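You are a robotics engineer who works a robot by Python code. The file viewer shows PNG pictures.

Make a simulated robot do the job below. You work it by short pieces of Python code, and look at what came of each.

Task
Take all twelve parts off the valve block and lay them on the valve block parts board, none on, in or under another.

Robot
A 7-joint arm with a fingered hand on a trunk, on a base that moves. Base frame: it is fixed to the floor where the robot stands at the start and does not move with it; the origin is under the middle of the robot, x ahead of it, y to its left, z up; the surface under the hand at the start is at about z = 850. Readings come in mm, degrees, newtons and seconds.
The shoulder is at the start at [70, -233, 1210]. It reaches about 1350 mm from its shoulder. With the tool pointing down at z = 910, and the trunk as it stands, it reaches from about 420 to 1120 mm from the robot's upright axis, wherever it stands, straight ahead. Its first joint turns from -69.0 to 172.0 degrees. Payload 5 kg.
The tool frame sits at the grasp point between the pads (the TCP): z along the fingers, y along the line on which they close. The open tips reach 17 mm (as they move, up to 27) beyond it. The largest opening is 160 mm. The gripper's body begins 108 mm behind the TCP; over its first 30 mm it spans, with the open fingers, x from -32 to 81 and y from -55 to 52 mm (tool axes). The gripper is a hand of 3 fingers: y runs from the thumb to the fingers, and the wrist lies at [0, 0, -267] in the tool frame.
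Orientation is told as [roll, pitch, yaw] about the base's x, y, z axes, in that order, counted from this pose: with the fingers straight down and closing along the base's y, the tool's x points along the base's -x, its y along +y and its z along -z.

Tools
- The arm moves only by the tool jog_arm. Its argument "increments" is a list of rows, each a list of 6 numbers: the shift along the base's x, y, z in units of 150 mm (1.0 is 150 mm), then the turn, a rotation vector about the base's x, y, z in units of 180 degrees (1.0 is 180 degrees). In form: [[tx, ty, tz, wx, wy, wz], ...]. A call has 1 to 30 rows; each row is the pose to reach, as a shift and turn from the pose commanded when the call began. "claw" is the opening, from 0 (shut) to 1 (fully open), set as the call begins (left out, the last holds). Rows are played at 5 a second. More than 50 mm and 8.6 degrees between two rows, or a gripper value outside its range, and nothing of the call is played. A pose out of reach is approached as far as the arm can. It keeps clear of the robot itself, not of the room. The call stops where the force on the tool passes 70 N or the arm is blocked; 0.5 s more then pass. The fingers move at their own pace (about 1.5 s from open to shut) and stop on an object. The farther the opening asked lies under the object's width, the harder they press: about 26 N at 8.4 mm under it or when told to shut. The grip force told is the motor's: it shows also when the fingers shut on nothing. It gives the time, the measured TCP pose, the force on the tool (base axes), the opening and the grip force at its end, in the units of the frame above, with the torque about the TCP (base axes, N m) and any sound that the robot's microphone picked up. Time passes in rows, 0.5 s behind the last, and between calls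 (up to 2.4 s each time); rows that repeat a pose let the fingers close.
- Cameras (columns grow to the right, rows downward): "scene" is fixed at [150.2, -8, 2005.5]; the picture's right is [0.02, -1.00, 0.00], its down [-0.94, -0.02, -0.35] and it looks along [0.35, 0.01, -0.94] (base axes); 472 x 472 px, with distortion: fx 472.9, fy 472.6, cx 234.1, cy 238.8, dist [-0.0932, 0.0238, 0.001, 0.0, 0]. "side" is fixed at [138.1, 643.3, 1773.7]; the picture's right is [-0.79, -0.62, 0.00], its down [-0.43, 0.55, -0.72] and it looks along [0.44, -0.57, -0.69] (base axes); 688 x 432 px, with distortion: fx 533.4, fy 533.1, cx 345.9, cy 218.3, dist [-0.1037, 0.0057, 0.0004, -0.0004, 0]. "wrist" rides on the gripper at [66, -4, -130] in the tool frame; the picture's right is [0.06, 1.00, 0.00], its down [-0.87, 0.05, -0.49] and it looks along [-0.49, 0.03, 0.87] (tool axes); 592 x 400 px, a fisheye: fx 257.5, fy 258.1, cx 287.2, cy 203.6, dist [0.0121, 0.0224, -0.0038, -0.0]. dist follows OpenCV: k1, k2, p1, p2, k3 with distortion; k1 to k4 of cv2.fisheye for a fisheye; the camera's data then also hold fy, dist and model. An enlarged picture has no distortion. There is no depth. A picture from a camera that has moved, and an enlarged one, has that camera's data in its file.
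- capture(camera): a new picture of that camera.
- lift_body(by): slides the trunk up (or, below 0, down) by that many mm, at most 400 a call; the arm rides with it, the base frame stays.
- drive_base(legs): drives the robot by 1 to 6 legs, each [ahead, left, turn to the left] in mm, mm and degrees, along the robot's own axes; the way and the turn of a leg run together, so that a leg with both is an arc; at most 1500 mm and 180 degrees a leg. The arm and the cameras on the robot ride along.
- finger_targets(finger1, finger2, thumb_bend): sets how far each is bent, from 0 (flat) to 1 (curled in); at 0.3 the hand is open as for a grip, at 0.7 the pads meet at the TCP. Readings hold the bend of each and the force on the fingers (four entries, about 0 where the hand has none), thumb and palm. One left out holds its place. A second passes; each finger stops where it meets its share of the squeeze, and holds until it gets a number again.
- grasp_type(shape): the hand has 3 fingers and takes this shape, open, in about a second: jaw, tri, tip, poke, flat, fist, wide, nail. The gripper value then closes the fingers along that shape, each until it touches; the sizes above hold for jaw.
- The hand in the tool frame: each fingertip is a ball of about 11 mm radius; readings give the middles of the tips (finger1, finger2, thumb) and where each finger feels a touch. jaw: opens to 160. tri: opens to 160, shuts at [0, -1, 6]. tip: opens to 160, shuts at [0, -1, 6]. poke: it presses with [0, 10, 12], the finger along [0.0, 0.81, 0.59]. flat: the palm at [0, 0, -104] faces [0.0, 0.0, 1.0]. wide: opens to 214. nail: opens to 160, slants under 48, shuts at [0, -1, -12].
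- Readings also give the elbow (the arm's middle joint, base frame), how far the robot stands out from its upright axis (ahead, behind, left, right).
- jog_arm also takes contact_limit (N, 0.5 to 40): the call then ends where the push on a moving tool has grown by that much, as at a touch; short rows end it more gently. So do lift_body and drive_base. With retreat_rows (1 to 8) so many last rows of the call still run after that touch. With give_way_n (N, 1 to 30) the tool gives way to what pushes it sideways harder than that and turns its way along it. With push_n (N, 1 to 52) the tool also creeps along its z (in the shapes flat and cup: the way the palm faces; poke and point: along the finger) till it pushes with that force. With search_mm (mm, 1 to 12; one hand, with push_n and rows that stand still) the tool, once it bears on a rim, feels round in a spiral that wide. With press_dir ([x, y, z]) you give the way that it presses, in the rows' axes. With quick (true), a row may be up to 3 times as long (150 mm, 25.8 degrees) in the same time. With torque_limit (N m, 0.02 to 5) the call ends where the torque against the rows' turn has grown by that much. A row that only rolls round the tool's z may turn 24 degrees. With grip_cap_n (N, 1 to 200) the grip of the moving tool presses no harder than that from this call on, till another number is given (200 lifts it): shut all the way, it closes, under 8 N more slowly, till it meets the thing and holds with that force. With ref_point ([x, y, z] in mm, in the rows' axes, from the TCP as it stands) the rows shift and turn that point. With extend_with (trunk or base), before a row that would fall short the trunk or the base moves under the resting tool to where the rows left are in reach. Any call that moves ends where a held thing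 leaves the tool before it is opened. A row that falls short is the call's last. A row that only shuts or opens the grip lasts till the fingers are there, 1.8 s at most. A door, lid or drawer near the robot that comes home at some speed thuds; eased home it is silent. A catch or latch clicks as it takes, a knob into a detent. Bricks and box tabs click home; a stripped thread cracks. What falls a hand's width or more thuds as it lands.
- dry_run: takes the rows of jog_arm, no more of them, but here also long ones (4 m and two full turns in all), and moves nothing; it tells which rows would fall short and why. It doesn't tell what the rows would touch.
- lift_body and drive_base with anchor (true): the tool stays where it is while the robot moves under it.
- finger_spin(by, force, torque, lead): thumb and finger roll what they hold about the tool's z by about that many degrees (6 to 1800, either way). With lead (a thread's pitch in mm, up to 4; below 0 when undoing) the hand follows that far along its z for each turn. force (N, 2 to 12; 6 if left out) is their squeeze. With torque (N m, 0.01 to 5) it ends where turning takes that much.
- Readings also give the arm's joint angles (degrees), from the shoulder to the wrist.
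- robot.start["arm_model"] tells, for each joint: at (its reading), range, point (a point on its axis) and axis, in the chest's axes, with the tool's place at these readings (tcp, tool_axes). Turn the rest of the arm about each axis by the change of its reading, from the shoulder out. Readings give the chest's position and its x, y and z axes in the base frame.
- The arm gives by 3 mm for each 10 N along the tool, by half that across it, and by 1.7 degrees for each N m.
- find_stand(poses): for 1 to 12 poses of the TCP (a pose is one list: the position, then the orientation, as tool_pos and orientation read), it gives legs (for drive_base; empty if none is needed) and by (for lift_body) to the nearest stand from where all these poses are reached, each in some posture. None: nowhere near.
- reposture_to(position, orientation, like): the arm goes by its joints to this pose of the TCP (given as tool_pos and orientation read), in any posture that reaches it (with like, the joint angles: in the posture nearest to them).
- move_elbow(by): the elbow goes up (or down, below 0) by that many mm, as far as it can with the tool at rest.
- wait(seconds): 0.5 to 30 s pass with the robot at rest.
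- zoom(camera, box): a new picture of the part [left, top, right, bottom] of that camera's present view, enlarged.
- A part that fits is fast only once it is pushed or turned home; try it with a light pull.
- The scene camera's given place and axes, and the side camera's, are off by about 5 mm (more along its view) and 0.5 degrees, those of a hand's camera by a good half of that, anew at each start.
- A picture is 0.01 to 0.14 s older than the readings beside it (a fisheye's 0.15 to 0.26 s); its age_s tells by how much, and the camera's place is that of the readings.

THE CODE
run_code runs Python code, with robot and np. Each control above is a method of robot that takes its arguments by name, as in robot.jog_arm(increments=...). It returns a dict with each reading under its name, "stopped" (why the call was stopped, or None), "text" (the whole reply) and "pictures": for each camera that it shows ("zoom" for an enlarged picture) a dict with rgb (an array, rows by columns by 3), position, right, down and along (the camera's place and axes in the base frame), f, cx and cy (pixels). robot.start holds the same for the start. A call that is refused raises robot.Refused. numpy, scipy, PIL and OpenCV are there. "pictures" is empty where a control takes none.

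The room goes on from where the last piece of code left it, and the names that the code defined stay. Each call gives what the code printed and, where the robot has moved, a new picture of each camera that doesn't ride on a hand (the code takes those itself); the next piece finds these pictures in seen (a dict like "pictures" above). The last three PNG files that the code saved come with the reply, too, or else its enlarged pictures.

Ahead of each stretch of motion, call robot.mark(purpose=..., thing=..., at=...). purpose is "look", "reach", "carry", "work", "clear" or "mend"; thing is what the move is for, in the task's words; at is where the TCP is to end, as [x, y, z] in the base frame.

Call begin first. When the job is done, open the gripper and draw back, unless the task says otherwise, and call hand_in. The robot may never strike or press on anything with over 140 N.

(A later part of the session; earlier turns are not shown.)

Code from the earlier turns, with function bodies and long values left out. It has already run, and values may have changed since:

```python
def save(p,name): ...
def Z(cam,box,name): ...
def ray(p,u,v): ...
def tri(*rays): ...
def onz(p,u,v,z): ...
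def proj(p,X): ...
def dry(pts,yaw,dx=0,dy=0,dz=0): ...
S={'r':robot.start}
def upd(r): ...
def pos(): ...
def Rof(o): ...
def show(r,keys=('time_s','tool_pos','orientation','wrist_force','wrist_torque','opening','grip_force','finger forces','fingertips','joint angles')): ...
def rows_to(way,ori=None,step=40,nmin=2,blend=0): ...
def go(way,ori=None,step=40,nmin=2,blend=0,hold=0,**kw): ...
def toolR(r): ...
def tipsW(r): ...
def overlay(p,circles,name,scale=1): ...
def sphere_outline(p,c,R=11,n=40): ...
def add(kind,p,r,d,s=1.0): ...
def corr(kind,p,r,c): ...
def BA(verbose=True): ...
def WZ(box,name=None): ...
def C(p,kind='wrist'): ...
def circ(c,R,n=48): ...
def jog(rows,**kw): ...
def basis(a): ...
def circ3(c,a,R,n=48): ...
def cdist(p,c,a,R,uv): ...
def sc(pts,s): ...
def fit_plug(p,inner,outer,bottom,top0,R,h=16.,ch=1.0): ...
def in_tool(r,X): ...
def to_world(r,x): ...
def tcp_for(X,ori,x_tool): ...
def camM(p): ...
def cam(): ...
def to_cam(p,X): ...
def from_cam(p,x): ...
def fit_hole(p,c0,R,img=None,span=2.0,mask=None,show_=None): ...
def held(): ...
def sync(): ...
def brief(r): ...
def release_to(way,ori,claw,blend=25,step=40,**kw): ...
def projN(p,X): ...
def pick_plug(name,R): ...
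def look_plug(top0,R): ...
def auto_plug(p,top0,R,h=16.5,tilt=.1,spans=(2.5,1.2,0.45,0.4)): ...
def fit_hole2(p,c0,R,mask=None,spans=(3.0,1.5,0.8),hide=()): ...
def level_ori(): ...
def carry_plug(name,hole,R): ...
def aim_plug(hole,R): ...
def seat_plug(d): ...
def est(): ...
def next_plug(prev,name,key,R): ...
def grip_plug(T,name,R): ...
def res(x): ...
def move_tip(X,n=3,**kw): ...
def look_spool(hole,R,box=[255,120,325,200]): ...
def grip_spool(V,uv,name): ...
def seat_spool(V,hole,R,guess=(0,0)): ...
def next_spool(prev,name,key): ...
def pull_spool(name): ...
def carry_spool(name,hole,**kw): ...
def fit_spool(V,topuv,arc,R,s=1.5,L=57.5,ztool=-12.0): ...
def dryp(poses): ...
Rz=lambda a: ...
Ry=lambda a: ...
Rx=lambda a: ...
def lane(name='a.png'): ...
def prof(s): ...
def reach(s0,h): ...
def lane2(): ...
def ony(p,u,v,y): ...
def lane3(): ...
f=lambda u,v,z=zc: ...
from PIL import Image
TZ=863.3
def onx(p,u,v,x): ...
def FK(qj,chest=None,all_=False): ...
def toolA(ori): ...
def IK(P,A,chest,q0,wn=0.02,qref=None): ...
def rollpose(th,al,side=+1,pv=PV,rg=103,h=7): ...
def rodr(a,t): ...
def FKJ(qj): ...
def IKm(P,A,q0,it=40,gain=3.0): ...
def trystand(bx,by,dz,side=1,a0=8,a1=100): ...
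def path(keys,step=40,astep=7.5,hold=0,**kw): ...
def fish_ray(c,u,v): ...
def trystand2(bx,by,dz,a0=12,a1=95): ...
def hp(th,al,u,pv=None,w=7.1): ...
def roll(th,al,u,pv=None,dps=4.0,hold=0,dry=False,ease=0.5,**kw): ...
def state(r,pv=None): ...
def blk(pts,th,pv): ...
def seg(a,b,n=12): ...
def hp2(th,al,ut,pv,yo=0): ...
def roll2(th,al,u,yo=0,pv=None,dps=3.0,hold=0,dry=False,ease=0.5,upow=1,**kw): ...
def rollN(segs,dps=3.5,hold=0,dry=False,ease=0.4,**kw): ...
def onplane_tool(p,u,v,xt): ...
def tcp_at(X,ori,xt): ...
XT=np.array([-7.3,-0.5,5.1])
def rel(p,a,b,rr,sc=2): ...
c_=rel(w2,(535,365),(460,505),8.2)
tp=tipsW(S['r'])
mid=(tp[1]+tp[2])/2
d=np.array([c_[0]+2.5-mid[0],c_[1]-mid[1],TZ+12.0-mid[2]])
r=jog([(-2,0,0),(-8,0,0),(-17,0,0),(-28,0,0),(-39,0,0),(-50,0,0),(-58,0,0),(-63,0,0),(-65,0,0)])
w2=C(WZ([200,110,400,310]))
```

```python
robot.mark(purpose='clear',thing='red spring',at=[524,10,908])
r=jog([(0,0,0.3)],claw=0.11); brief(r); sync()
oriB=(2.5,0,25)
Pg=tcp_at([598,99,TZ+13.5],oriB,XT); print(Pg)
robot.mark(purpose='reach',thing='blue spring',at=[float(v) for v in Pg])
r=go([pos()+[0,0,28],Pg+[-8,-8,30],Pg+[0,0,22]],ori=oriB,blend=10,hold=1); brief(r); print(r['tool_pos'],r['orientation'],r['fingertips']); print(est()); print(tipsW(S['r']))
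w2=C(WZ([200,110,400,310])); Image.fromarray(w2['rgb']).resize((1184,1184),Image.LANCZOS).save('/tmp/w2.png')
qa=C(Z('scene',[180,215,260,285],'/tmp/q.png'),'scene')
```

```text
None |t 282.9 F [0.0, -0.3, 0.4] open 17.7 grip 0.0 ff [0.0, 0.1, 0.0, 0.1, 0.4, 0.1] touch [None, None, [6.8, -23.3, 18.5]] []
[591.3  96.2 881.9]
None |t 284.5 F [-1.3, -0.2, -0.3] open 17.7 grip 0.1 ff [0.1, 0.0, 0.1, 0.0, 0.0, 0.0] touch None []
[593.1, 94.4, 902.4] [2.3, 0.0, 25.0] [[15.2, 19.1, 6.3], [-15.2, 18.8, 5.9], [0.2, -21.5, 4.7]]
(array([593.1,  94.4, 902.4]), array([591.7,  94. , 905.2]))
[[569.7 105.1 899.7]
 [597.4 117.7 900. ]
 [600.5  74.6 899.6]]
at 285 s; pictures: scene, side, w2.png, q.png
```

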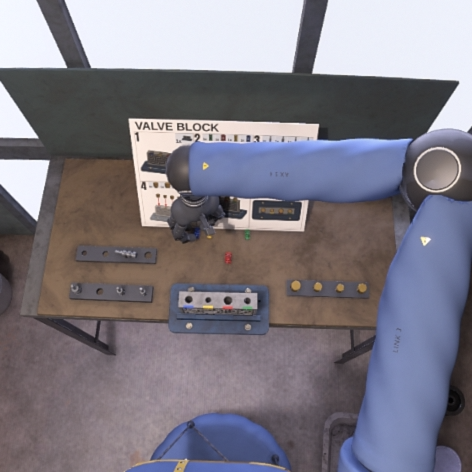

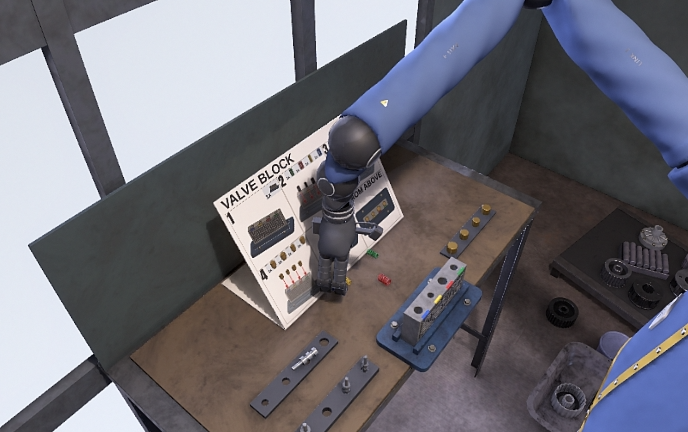

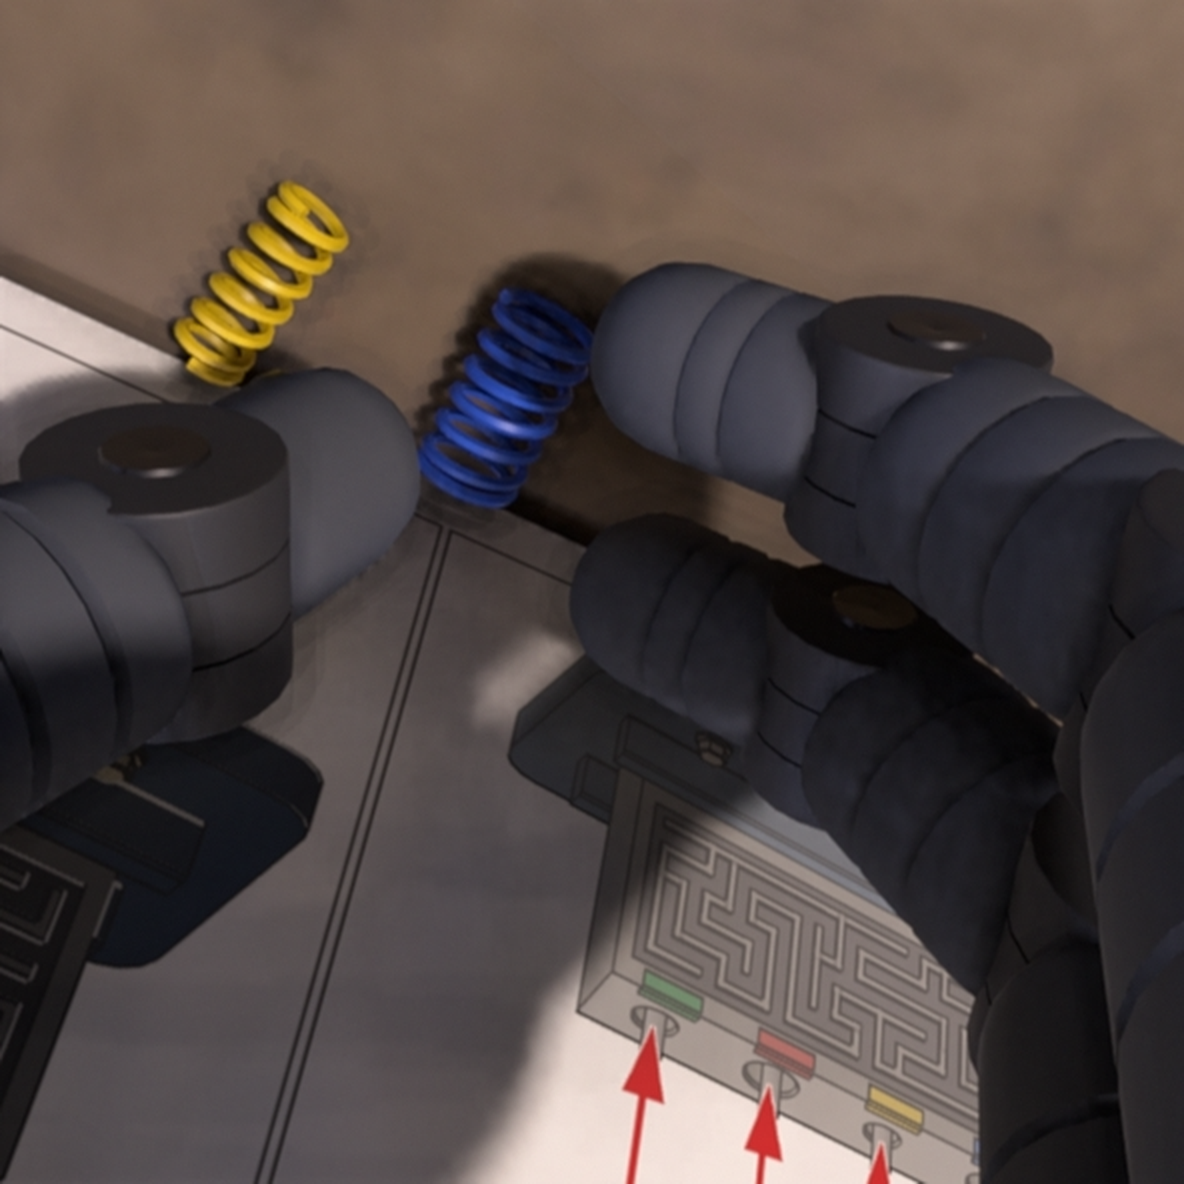

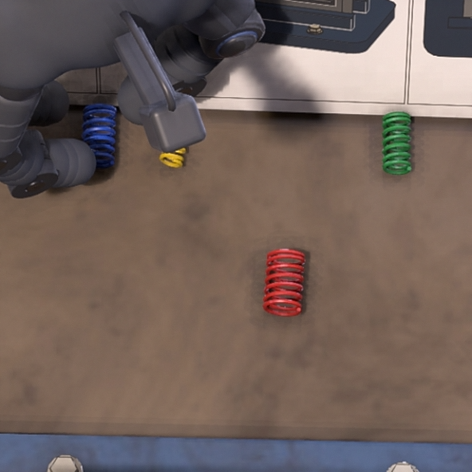

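```python
cb=rel(w2,(545,328),(468,470),7.2); cy=rel(w2,(312,217),(210,358),5.2); tp=tipsW(S['r']); mid=(tp[1]+tp[2])/2; print(cb,cy,tp)
ygap=(cb[1]-16.5+cy[1]-0.5+13.2)/2
d=np.array([cb[0]+2.5-mid[0],ygap-tp[2][1],TZ+13.0-mid[2]]); print(d, 'far finger off axis',tp[1][1]+d[1]-cb[1])
if np.abs(d[:2]).max()<6:
    r=jog([(d[0]*0.7,d[1]*0.7,-3),(d[0],d[1],-7),(d[0],d[1],-11)],); print(est())
    w2=C(WZ([200,110,400,310])); Image.fromarray(w2['rgb']).resize((1184,1184),Image.LANCZOS).save('/tmp/w2.png'); print(tipsW(S['r']))
```

```text
ends [582.4  96.4 870.5] [604.8  97.  870.5] len 22.4 ang 1.5
ends [583.6  64.3 868.5] [606.5  60.3 868.5] len 23.2 ang -10.0
[593.6  96.7 870.5] [595.1  62.3 868.5] [[569.7 105.1 899.7]
 [597.4 117.7 900. ]
 [600.5  74.6 899.6]]
[ -2.8   3.  -23.5] far finger off axis 23.978767544288488
(array([591.1,  97.7, 892.8]), array([590.1,  98.1, 894.8]))
[[568.1 109.2 889.3]
 [595.8 121.7 889.7]
 [598.9  78.7 889.2]]
at 286 s; pictures: scene, side, w2.png
```

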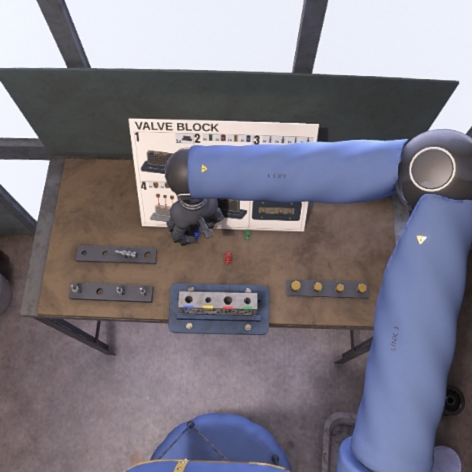

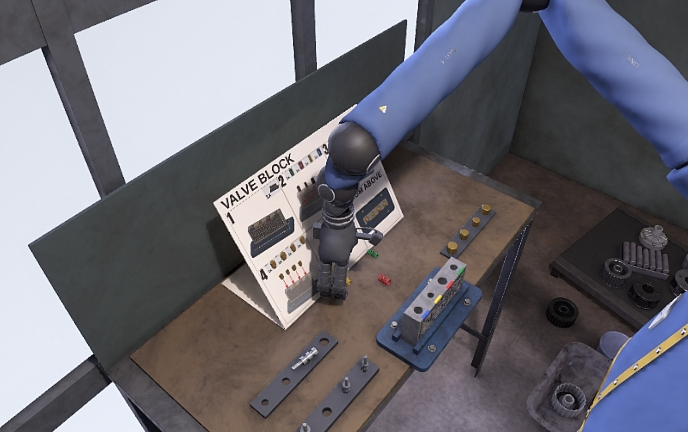

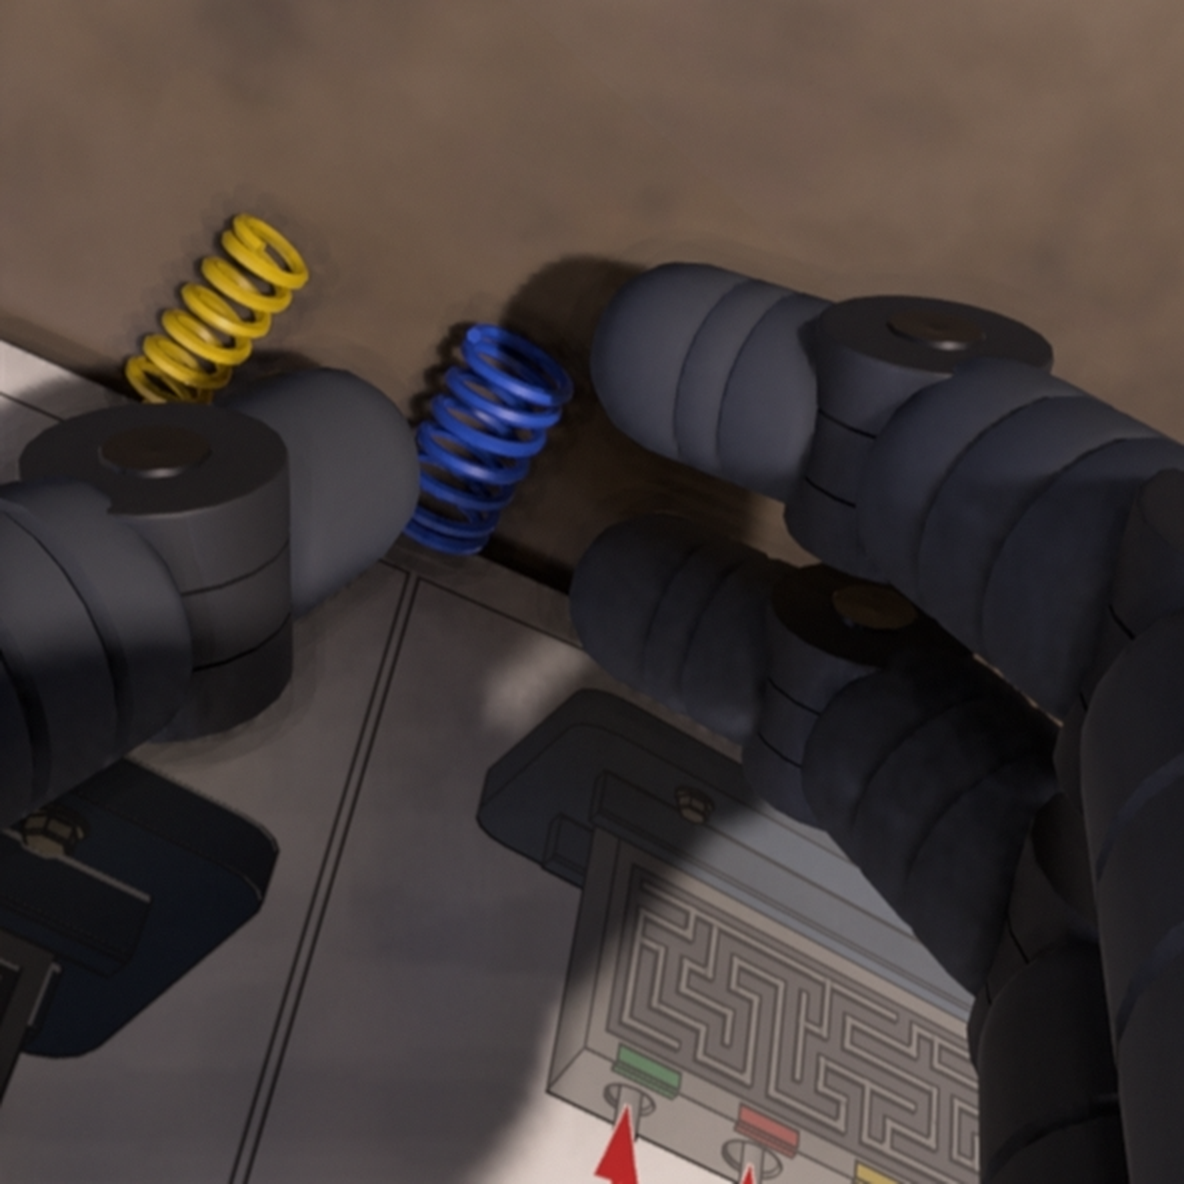

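```python
cb=rel(w2,(516,367),(443,518),7.2); cy=rel(w2,(270,252),(163,385),5.2)
r=jog([(0,0,-4),(0,0,-8),(0,0,-10.5),(0,0,-12.5),(0,0,-14)],contact_limit=2.5); brief(r); print(est(),tipsW(S['r']))
r=jog([(0,-0.5,0.4),(0,-1.5,0.4),(0,-2,0.4),(0,-2,0.4)],claw=0.0,grip_cap_n=3); brief(r); print(r['fingertips'],est())
w2=C(WZ([200,110,400,310])); save(w2,'/tmp/w2.png')
ff=r['finger forces']
if ff[1]>1 and ff[4]>1 and r['opening']>0:
    robot.mark(purpose='carry',thing='blue spring (away from the sign)',at=[524,96,883])
    r=jog([(-2,0,0),(-8,0,0),(-17,0,0),(-28,0,0),(-39,0,0),(-50,0,0),(-59,0,0),(-64,0,0),(-66,0,0)]); brief(r); print(r['fingertips'],est())
    w3=C(WZ([200,110,400,310])); save(w3,'/tmp/w3.png')
```

```text
ends [583.7  97.2 870.5] [606.3  98.8 870.5] len 22.6 ang 3.9
ends [585.   65.3 868.5] [606.3  60.4 868.5] len 21.9 ang -12.9
stopped in row 5: the force on the tool changed by as much as was asked; the commanded pose now lies on the row's line, as far along as the tool got |t 287.1 F [-0.2, -0.4, 0.5] open 17.9 grip 0.0 ff [0.1, 0.1, 0.1, 0.0, 1.1, 0.0] touch [None, None, [-0.3, -22.7, 18.6]] []
(array([589.7,  98.5, 881.6]), array([590. ,  99.1, 883.8])) [[568.  110.2 878.3]
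 [595.7 122.7 878.6]
 [598.8  79.7 878.2]]
None |t 288.5 F [0.1, 1.0, 0.4] open 1.0 grip 2.8 ff [0.9, 3.7, 0.1, 0.0, 3.2, 0.0] touch [[7.1, 6.1, 6.6], [-12.8, 5.7, 10.0], [-4.2, -5.3, 8.8]] []
[[15.3, 10.8, 5.9], [-15.6, 13.8, 7.2], [0.2, -12.7, 4.9]] (array([589.4,  95.7, 881.6]), array([589.5,  96.7, 883.8]))
None |t 290.6 F [0.9, -0.1, 1.8] open 1.0 grip 3.5 ff [0.8, 3.1, 0.1, 0.1, 3.4, 0.0] touch [[7.0, 6.5, 7.8], [-11.5, 6.4, 11.0], [-3.8, -5.6, 8.9]] []
[[14.9, 9.9, 5.8], [-15.6, 13.8, 7.2], [0.2, -12.7, 4.9]] (array([524.1,  96.5, 883. ]), array([522.3,  96.5, 882.5]))
at 291 s; pictures: scene, side, w2.png, w3.png
```

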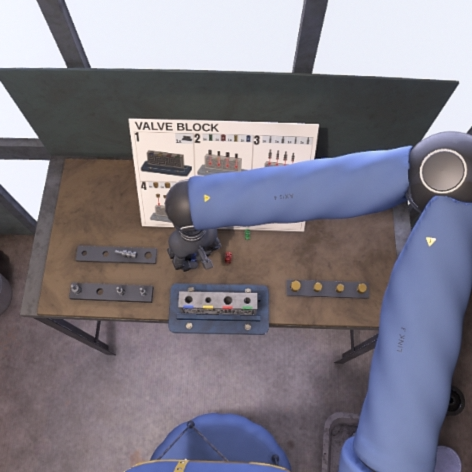

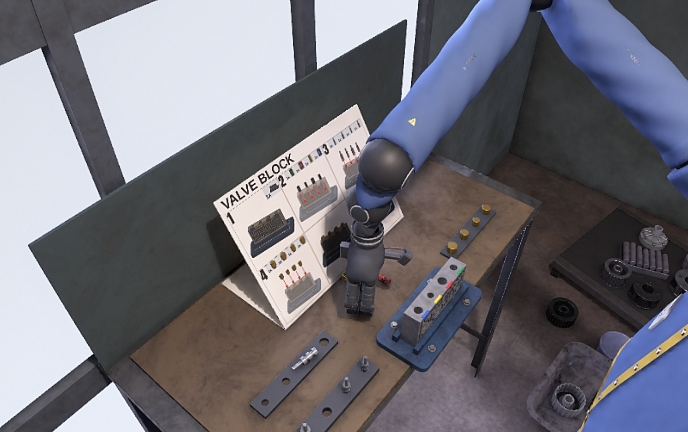

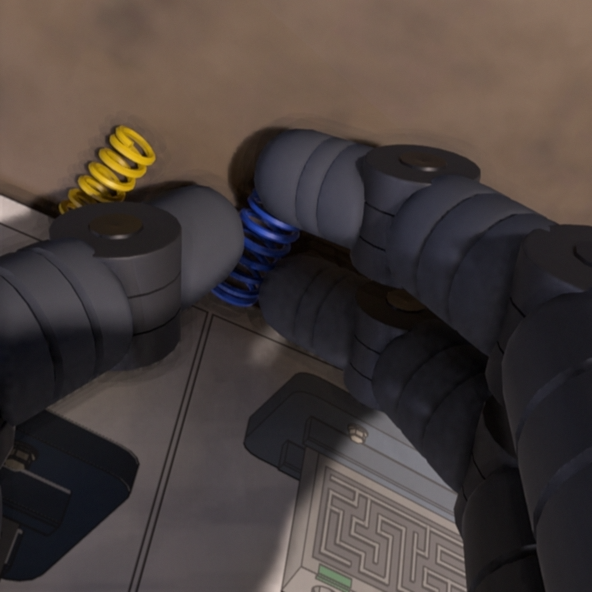

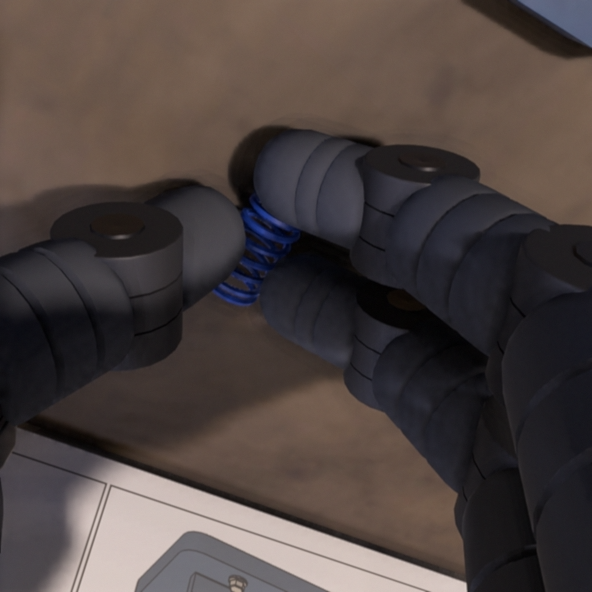

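```python
robot.mark(purpose='clear',thing='blue spring',at=[527,97,918])
r=jog([(0,0,0.3)],claw=0.12); brief(r); sync()
r=go([pos()+[0,0,14],np.array([528,97,918])],ori=(1.5,0,5),step=20); brief(r)
r=upd(robot.grasp_type(shape='nail')); brief(r); print(est(),r['fingertips'])
w2=C(WZ([150,60,430,340])); Image.fromarray(w2['rgb']).resize((1184,1184),Image.LANCZOS).save('/tmp/w2.png')
qa=C(Z('scene',[180,215,260,285],'/tmp/q.png'),'scene')
```

```text
None |t 291.8 F [0.2, 0.9, 0.6] open 18.6 grip 0.1 ff [0.1, 0.0, 0.0, 0.0, 0.1, 0.0] touch None []
None |t 293.1 F [-0.3, 0.2, 0.5] open 18.7 grip 0.1 ff [0.0, 0.1, 0.0, 0.0, 0.0, 0.1] touch None []
None |t 294.0 F [0.2, 0.4, 0.1] open 151.7 grip 0.0 ff [0.0, 0.0, 0.0, 0.1, 0.1, 0.0] touch None []
(array([530.4,  95.5, 917.6]), array([529.8,  96.9, 919.8])) [[14.0, 87.9, 6.5], [-15.5, 86.6, 7.0], [-0.4, -89.3, 5.5]]
at 294 s; pictures: scene, side, w2.png, q.png
```

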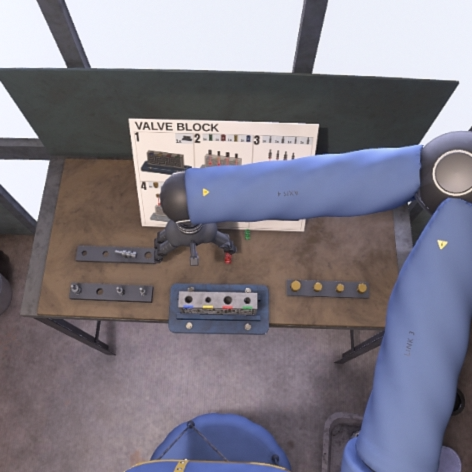

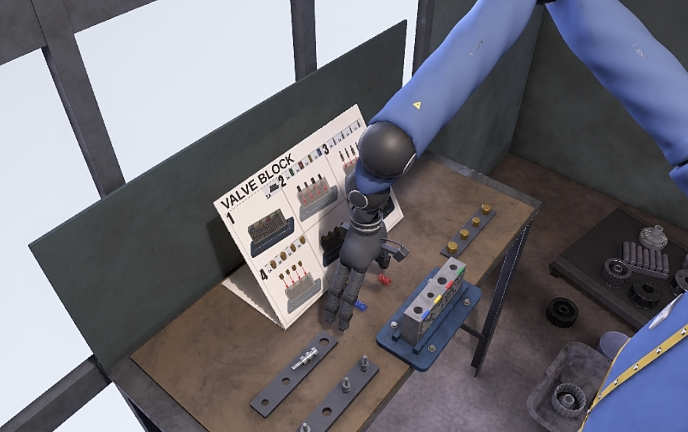

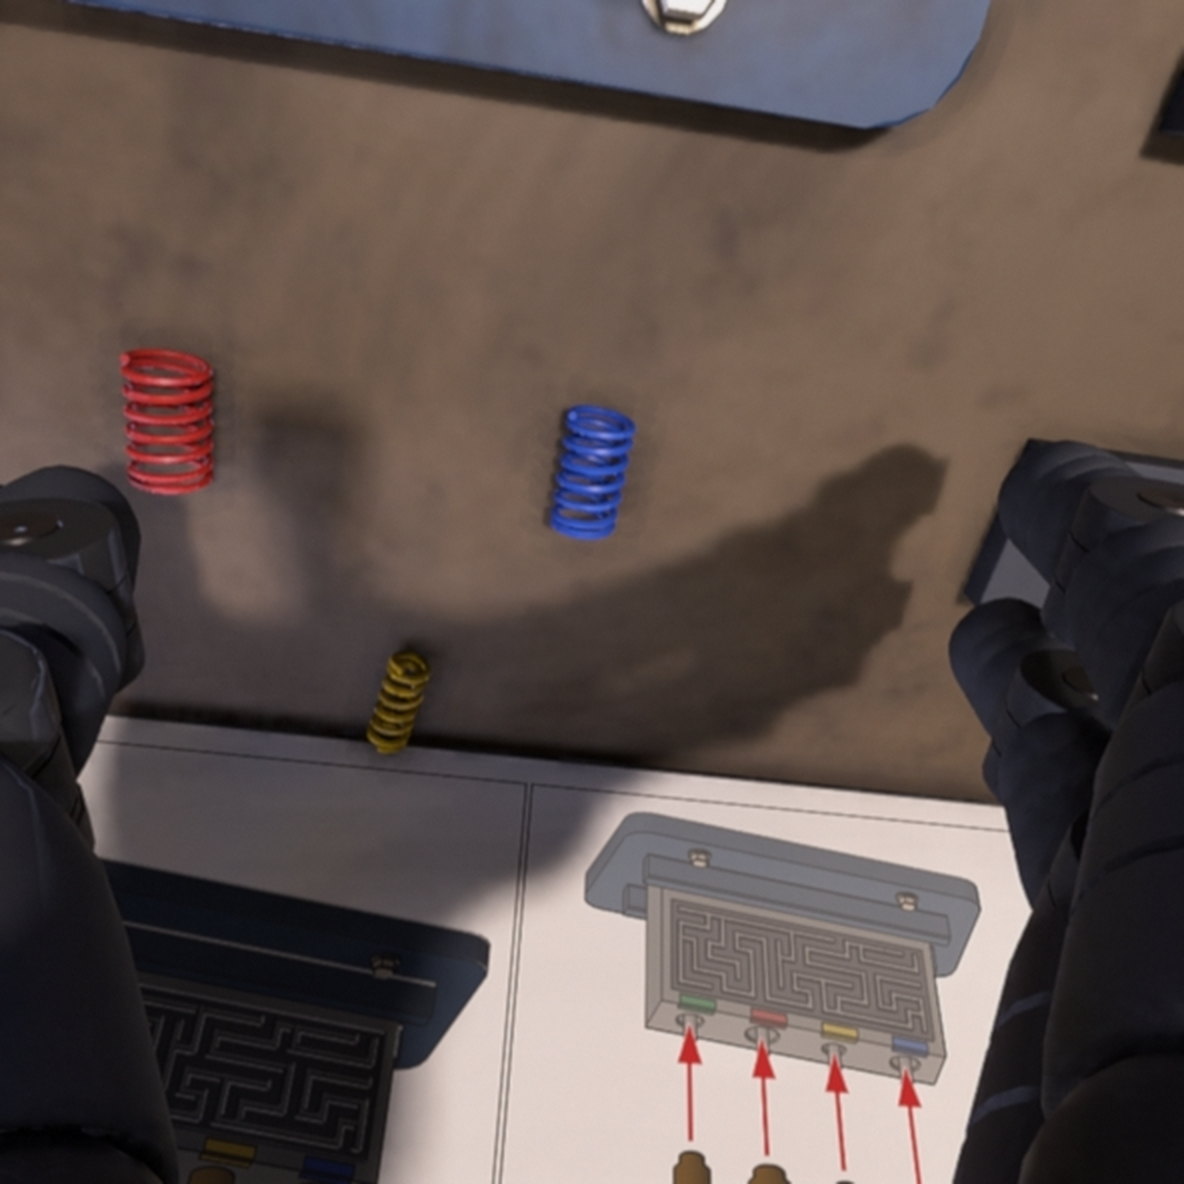

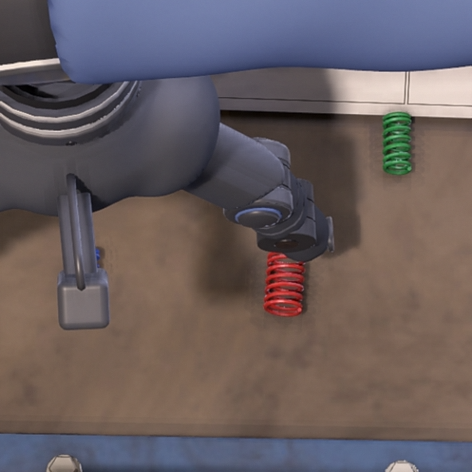

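```python
cb=rel(w2,(600,421),(583,524),7.2); cr=rel(w2,(168,362),(171,482),8.2)
oriN=(1.5,0,0); XN=np.array([0,-0.8,-11.0])
Pg=tcp_at([cb[0],cb[1],TZ+10.5],oriN,XN); print(Pg)
robot.mark(purpose='reach',thing='blue spring',at=[float(v) for v in Pg])
P0=pos(); d=Pg+[0,0,22]-P0; rv=(Rof(oriN)*Rof(S['r']['orientation']).inv()).as_rotvec(degrees=True)
rows=[list(np.r_[d[:2]*min(1,(i+1)/4),d[2]*e])+list(rv*min(1,(i+1)/4)) for i,e in enumerate((0.02,0.06,0.14,0.3,0.52,0.75,0.92,1,1))]
r=jog(rows,claw=0.155); brief(r); print(est(),r['fingertips'],tipsW(S['r']))
w2=C(WZ([200,110,400,310])); Image.fromarray(w2['rgb']).resize((1184,1184),Image.LANCZOS).save('/tmp/w2.png')
p3=C(Z('side',[330,270,410,330],'/tmp/p.png'),'side')
```

```text
ends [517.2 101.6 870.5] [541.  101.6 870.5] len 23.7 ang -0.0
ends [516.8  14.6 871.5] [542.5  13.1 871.5] len 25.8 ang -3.1
[529.1 102.7 862.8]
None |t 296.3 F [0.7, -0.5, -0.1] open 28.2 grip 0.7 ff [0.1, 0.0, 0.1, 0.0, 0.1, 0.1] touch None []
(array([529.6, 102.4, 882.4]), array([529.2, 103.4, 884.4])) [[14.9, 23.9, -11.6], [-14.3, 23.0, -12.0], [0.0, -29.4, -13.0]] [[514.3 127.  896.7]
 [543.5 126.1 897. ]
 [529.2  73.7 896.7]]
at 296 s; pictures: scene, side, w2.png, p.png
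```

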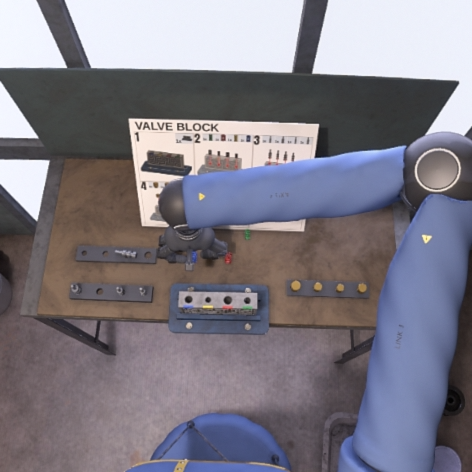

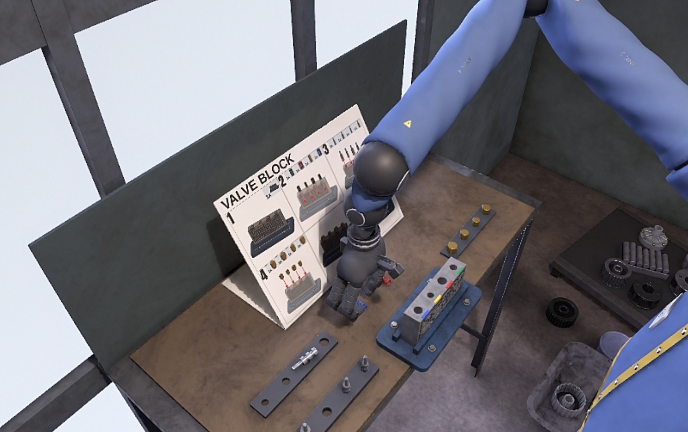

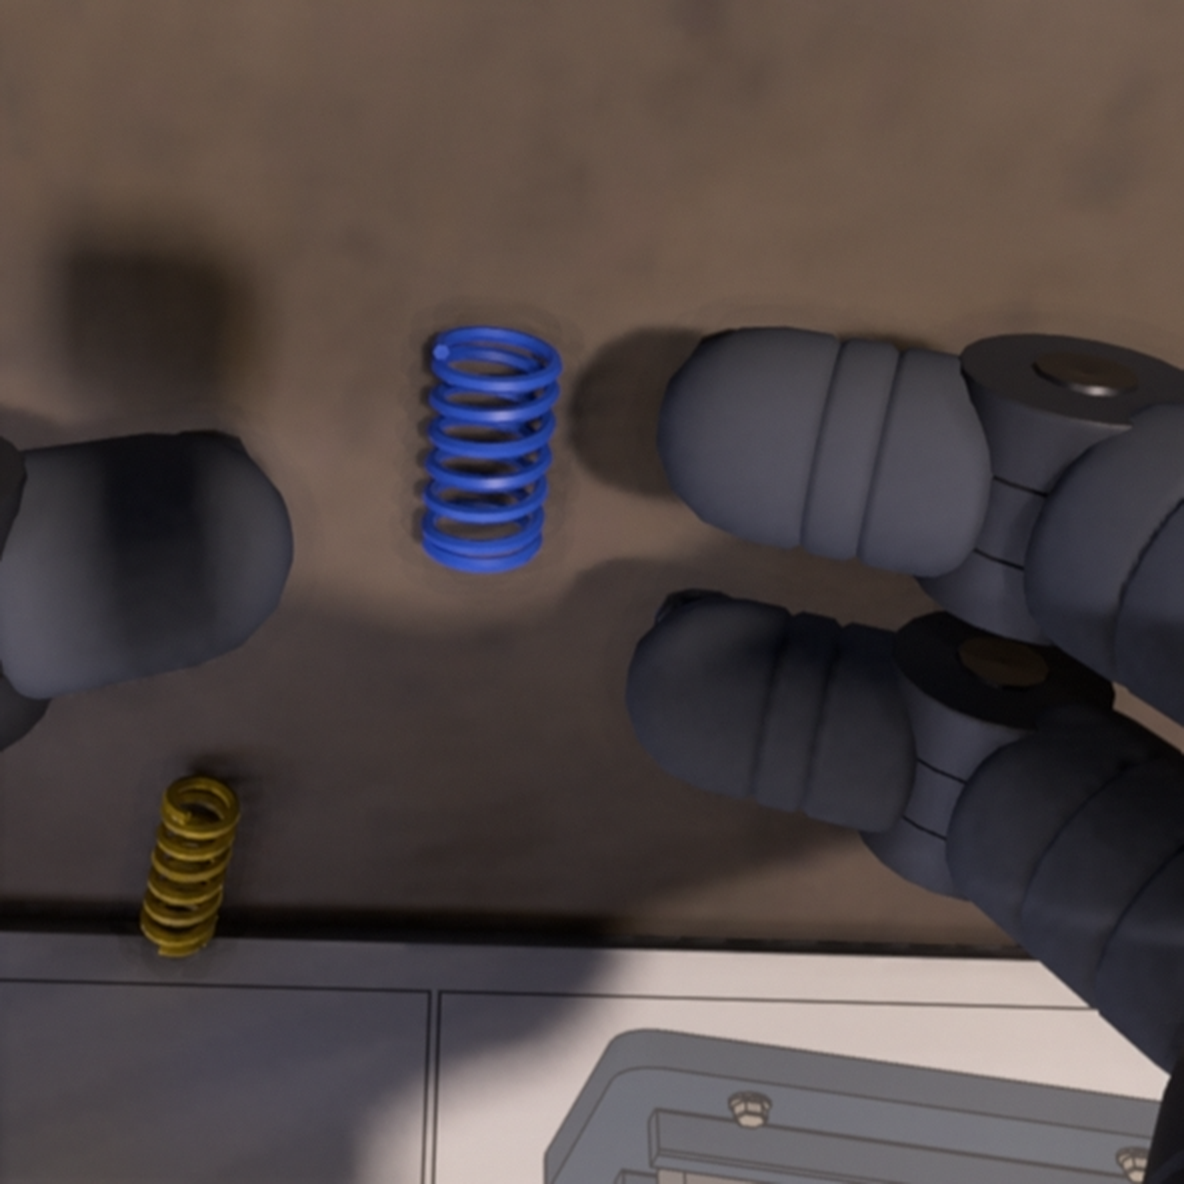

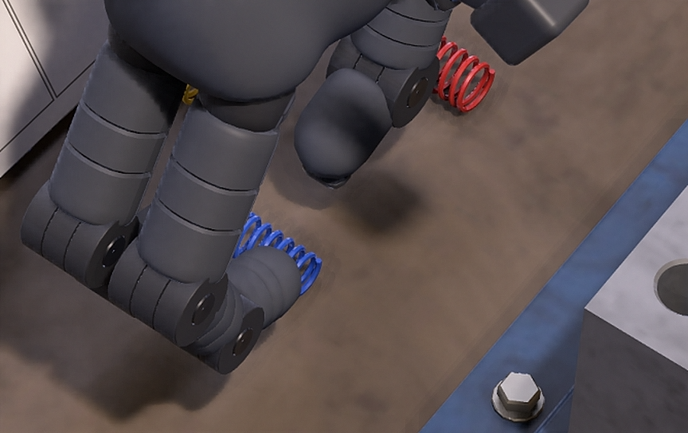

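```python
cb=rel(w2,(497,355),(482,541),7.2)
def down_to(c,xt=XN,zc=10.5,lim=3):
    cur=pos()+toolA(S['r']['orientation'])@np.array(xt); d=np.array([c[0],c[1],TZ+zc-2.5])-cur; print('move',d)
    assert np.abs(d[:2]).max()<7
    r=jog([(d[0]*0.7,d[1]*0.7,-4),(d[0],d[1],-9),(d[0],d[1],d[2]*0.6),(d[0],d[1],d[2]+5),(d[0],d[1],d[2]+2.5),(d[0],d[1],d[2])],contact_limit=lim); brief(r); print(est(),tipsW(S['r'])); return r
r=down_to(cb)
w2=C(WZ([200,110,400,310])); save(w2,'/tmp/w2.png')
```

```text
ends [517.6 102.1 870.5] [541.7 101.6 870.5] len 24.1 ang -1.1
move [  0.4  -0.5 -24.1]
stopped in row 6: the force on the tool changed by as much as was asked; the commanded pose now lies on the row's line, as far along as the tool got |t 298.3 F [-0.6, 0.0, 1.1] open 25.5 grip 0.0 ff [0.0, 0.1, 0.0, 0.0, 1.4, 0.0] touch [None, None, [0.6, -23.7, -2.3]] []
(array([530.1, 101.5, 860.9]), array([529.9, 103. , 861.9])) [[514.4 125.3 874.6]
 [545.  125.8 875. ]
 [529.5  78.2 875.2]]
at 298 s; pictures: scene, side, w2.png
```

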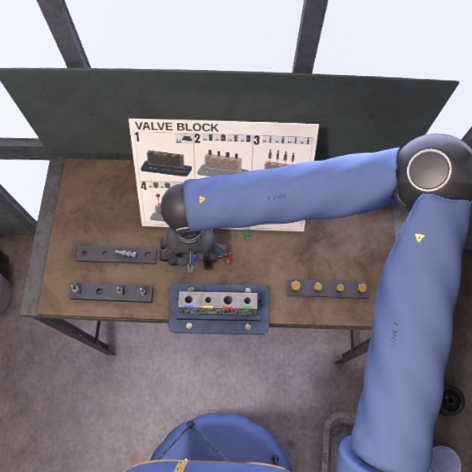

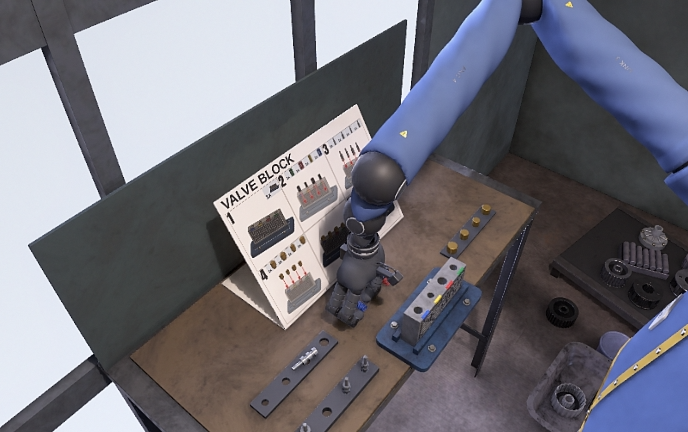

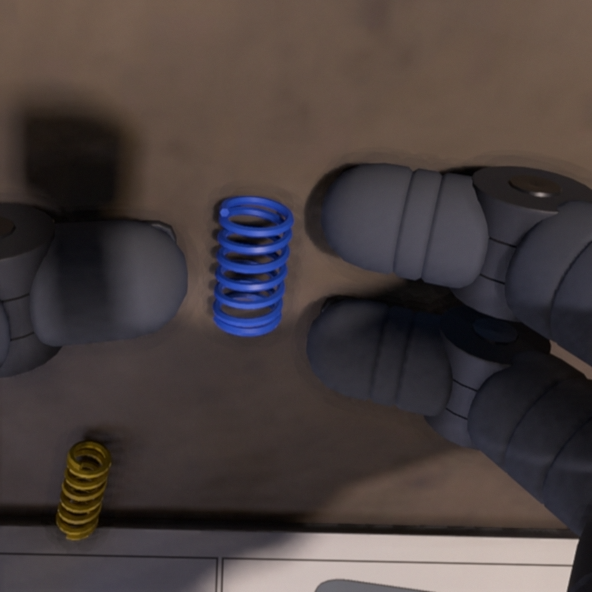

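```python
r=jog([(0,0,0)]*4,claw=0.0,grip_cap_n=5,push_n=3); brief(r); print(r['fingertips'],est())
w2=C(WZ([200,110,400,310])); save(w2,'/tmp/w2.png')
ff=r['finger forces']
if ff[4]>1.5 and r['opening']>6:
    robot.mark(purpose='carry',thing='blue spring',at=[433,320,875])
    r=jog([(0,0,3),(0,0,9),(0,0,16)]); brief(r); print(r['fingertips'],est())
    w3=C(WZ([200,110,400,310])); save(w3,'/tmp/w3.png')
```

```text
None |t 300.6 F [0.8, -0.4, 1.6] open 9.6 grip 4.3 ff [1.7, 2.4, 0.1, 0.0, 5.4, 0.0] touch [[14.2, 5.1, -11.7], [-9.5, 5.3, -10.9], [0.0, -11.5, -8.3]] []
[[15.3, 14.6, -12.0], [-14.1, 14.5, -11.5], [0.5, -18.2, -13.9]] (array([530. , 101.1, 860.6]), array([529.9, 102.6, 861.5]))
None |t 301.6 F [0.7, 0.0, -0.7] open 8.3 grip 3.2 ff [1.5, 1.8, 0.0, 0.1, 3.1, 0.0] touch [[14.2, 5.3, -9.9], [-10.1, 6.1, -9.5], [1.4, -8.8, -10.2]] []
[[15.2, 13.9, -11.6], [-14.1, 14.5, -11.5], [-0.5, -18.2, -13.2]] (array([528.6, 101.6, 875.8]), array([527.3, 101.9, 875.6]))
at 302 s; pictures: scene, side, w2.png, w3.png
```

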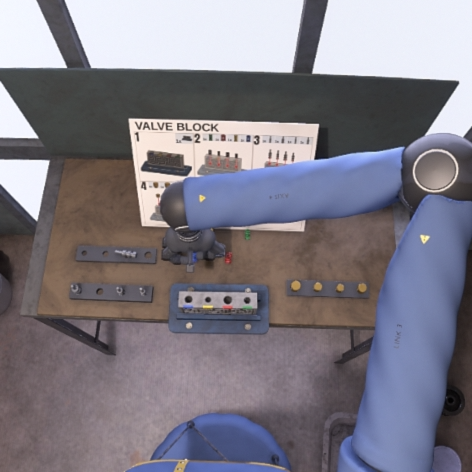

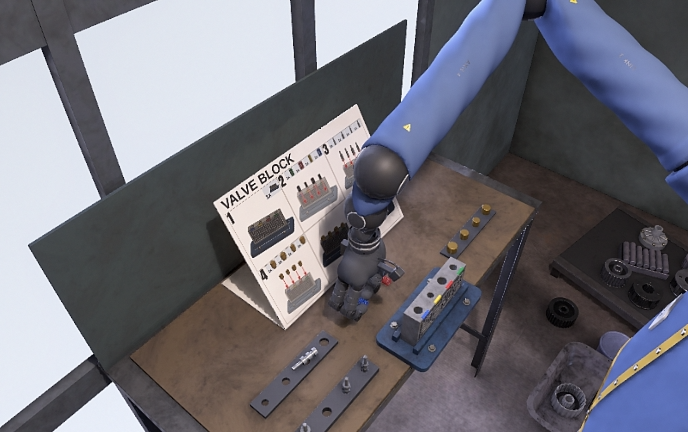

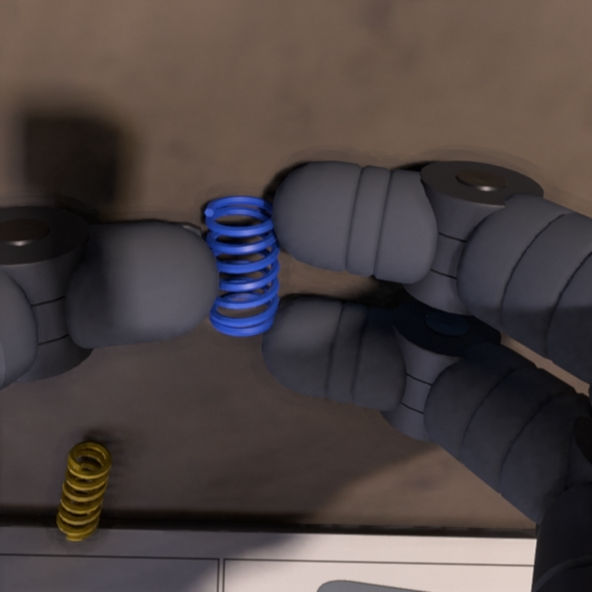

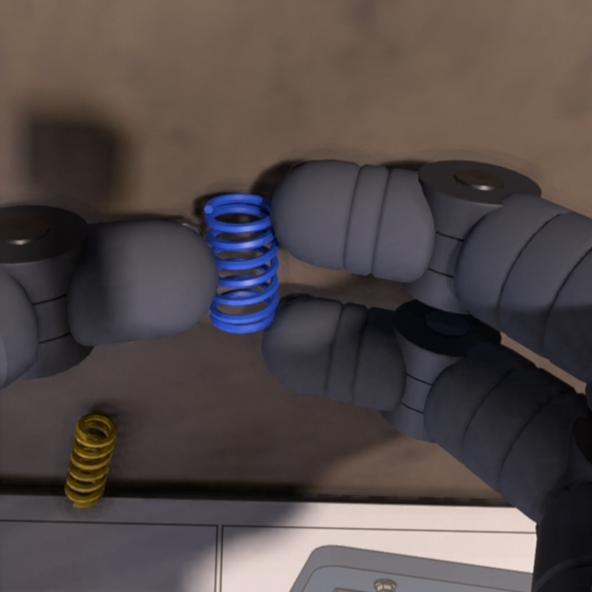

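```python
def held(p,a,b,zt=-8.7,sc=1):
    A=toolA(S['r']['orientation']); out=[]
    for u in (a,b):
        o,d=ray(p,u[0]/sc,u[1]/sc); o=A.T@(o-pos()); d=A.T@d; out.append(o+d*(zt-o[2])/d[2])
    print('held ends',out); return (out[0]+out[1])/2
xs=held(w3,(240,208),(242,321)); print(xs)
ZA=871.8; ZB=876.6
oriP=(1.5,0,89.5)
Pp=tcp_at([532.5,211,ZA+7.2],oriP,xs); print(Pp)
robot.mark(purpose='carry',thing='blue spring',at=[float(v) for v in Pp])
r=go([np.array([529,115,890]),Pp+[0,-15,21],Pp+[0,0,14]],ori=oriP,blend=12,hold=1); brief(r); print(est(),r['fingertips'])
w2=C(WZ([200,110,400,310])); Image.fromarray(w2['rgb']).resize((1184,1184),Image.LANCZOS).save('/tmp/w2.png')
```

```text
held ends [array([14.1, -3.4, -8.7]), array([-12.2,  -1.7,  -8.7])]
[ 0.9 -2.6 -8.7]
[529.7 212.  870.4]
None |t 305.0 F [-0.7, 1.2, 0.3] open 7.1 grip 3.3 ff [2.1, 1.9, 0.0, 0.0, 3.8, 0.0] touch [[14.4, 4.0, -10.5], [-9.8, 5.9, -10.0], [0.9, -7.4, -8.7]] []
(array([532. , 210.8, 883.5]), array([531.3, 211.4, 886.1])) [[15.5, 13.2, -12.3], [-15.0, 14.3, -11.2], [-0.5, -18.2, -13.2]]
at 305 s; pictures: scene, side, w2.png
```

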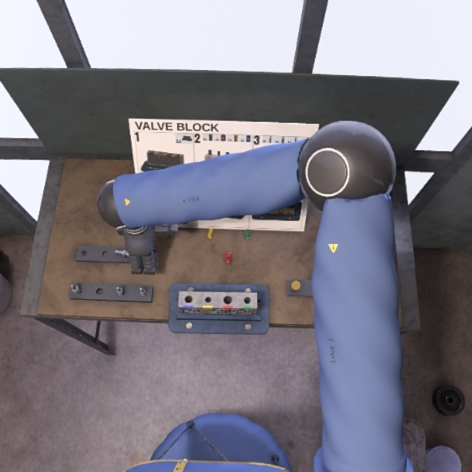

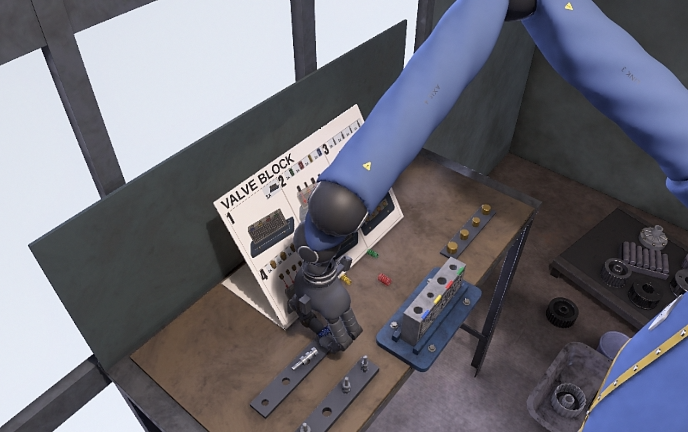

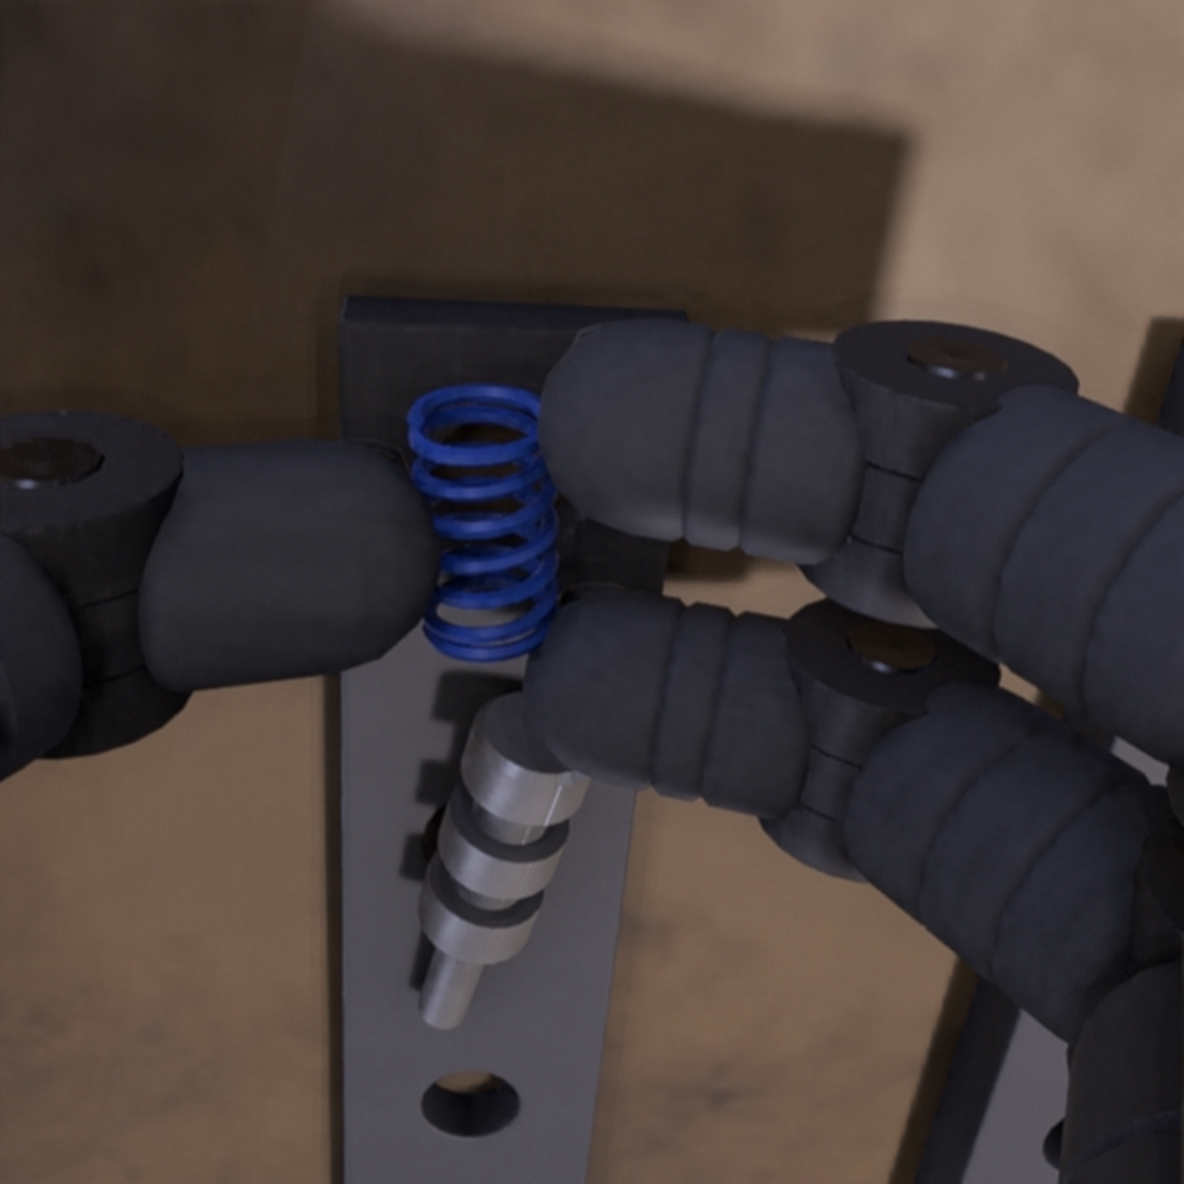

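```python
c1,c2=onz(w2,171,158,ZA),onz(w2,344,162.5,ZA); print(c1,c2,'spool end',onz(w2,265,366.5,ZA+8),'A2',onz(w2,235.5,551.5,ZA))
xs=held(w2,(474,412),(487,638),sc=2,zt=-8.3); cur=pos()+toolA(S['r']['orientation'])@xs
hole=(c1+c2)/2+[0.2,20,0]; d=np.array([hole[0],hole[1]-4.5,ZA+7.2-1.5])-cur; print(hole,cur,d)
assert np.abs(d[:2]).max()<6
r=jog([(d[0]*0.7,d[1]*0.7,-3),(d[0],d[1],-7),(d[0],d[1],d[2]+5),(d[0],d[1],d[2]+2.5),(d[0],d[1],d[2])],contact_limit=2); brief(r); print(est(),tipsW(S['r']))
w3=C(WZ([200,110,400,310])); save(w3,'/tmp/w3.png')
```

```text
[549.8 196.  871.8] [511.2 195.6 871.8] spool end [526.4 247.1 879.8] A2 [531.  327.3 871.8]
held ends [array([14.3, -4. , -8.3]), array([-11.9,  -1.4,  -8.3])]
[530.7 215.8 871.8] [534.2 210.1 894.3] [ -3.5   1.2 -16.8]
stopped in row 5: the force on the tool changed by as much as was asked; the commanded pose now lies on the row's line, as far along as the tool got |t 306.7 F [0.0, 0.7, 0.8] open 8.0 grip 4.4 ff [2.3, 2.4, 0.1, 0.1, 4.6, 0.1] touch [[14.1, 4.2, -9.7], [-11.2, 5.3, -9.5], [1.6, -7.8, -10.0]] []
(array([528.2, 212.4, 871.2]), array([527.5, 213.5, 869.9])) [[514.4 198.1 882.5]
 [514.5 228.4 883.3]
 [546.  213.7 882.6]]
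at 307 s; pictures: scene, side, w3.png
```

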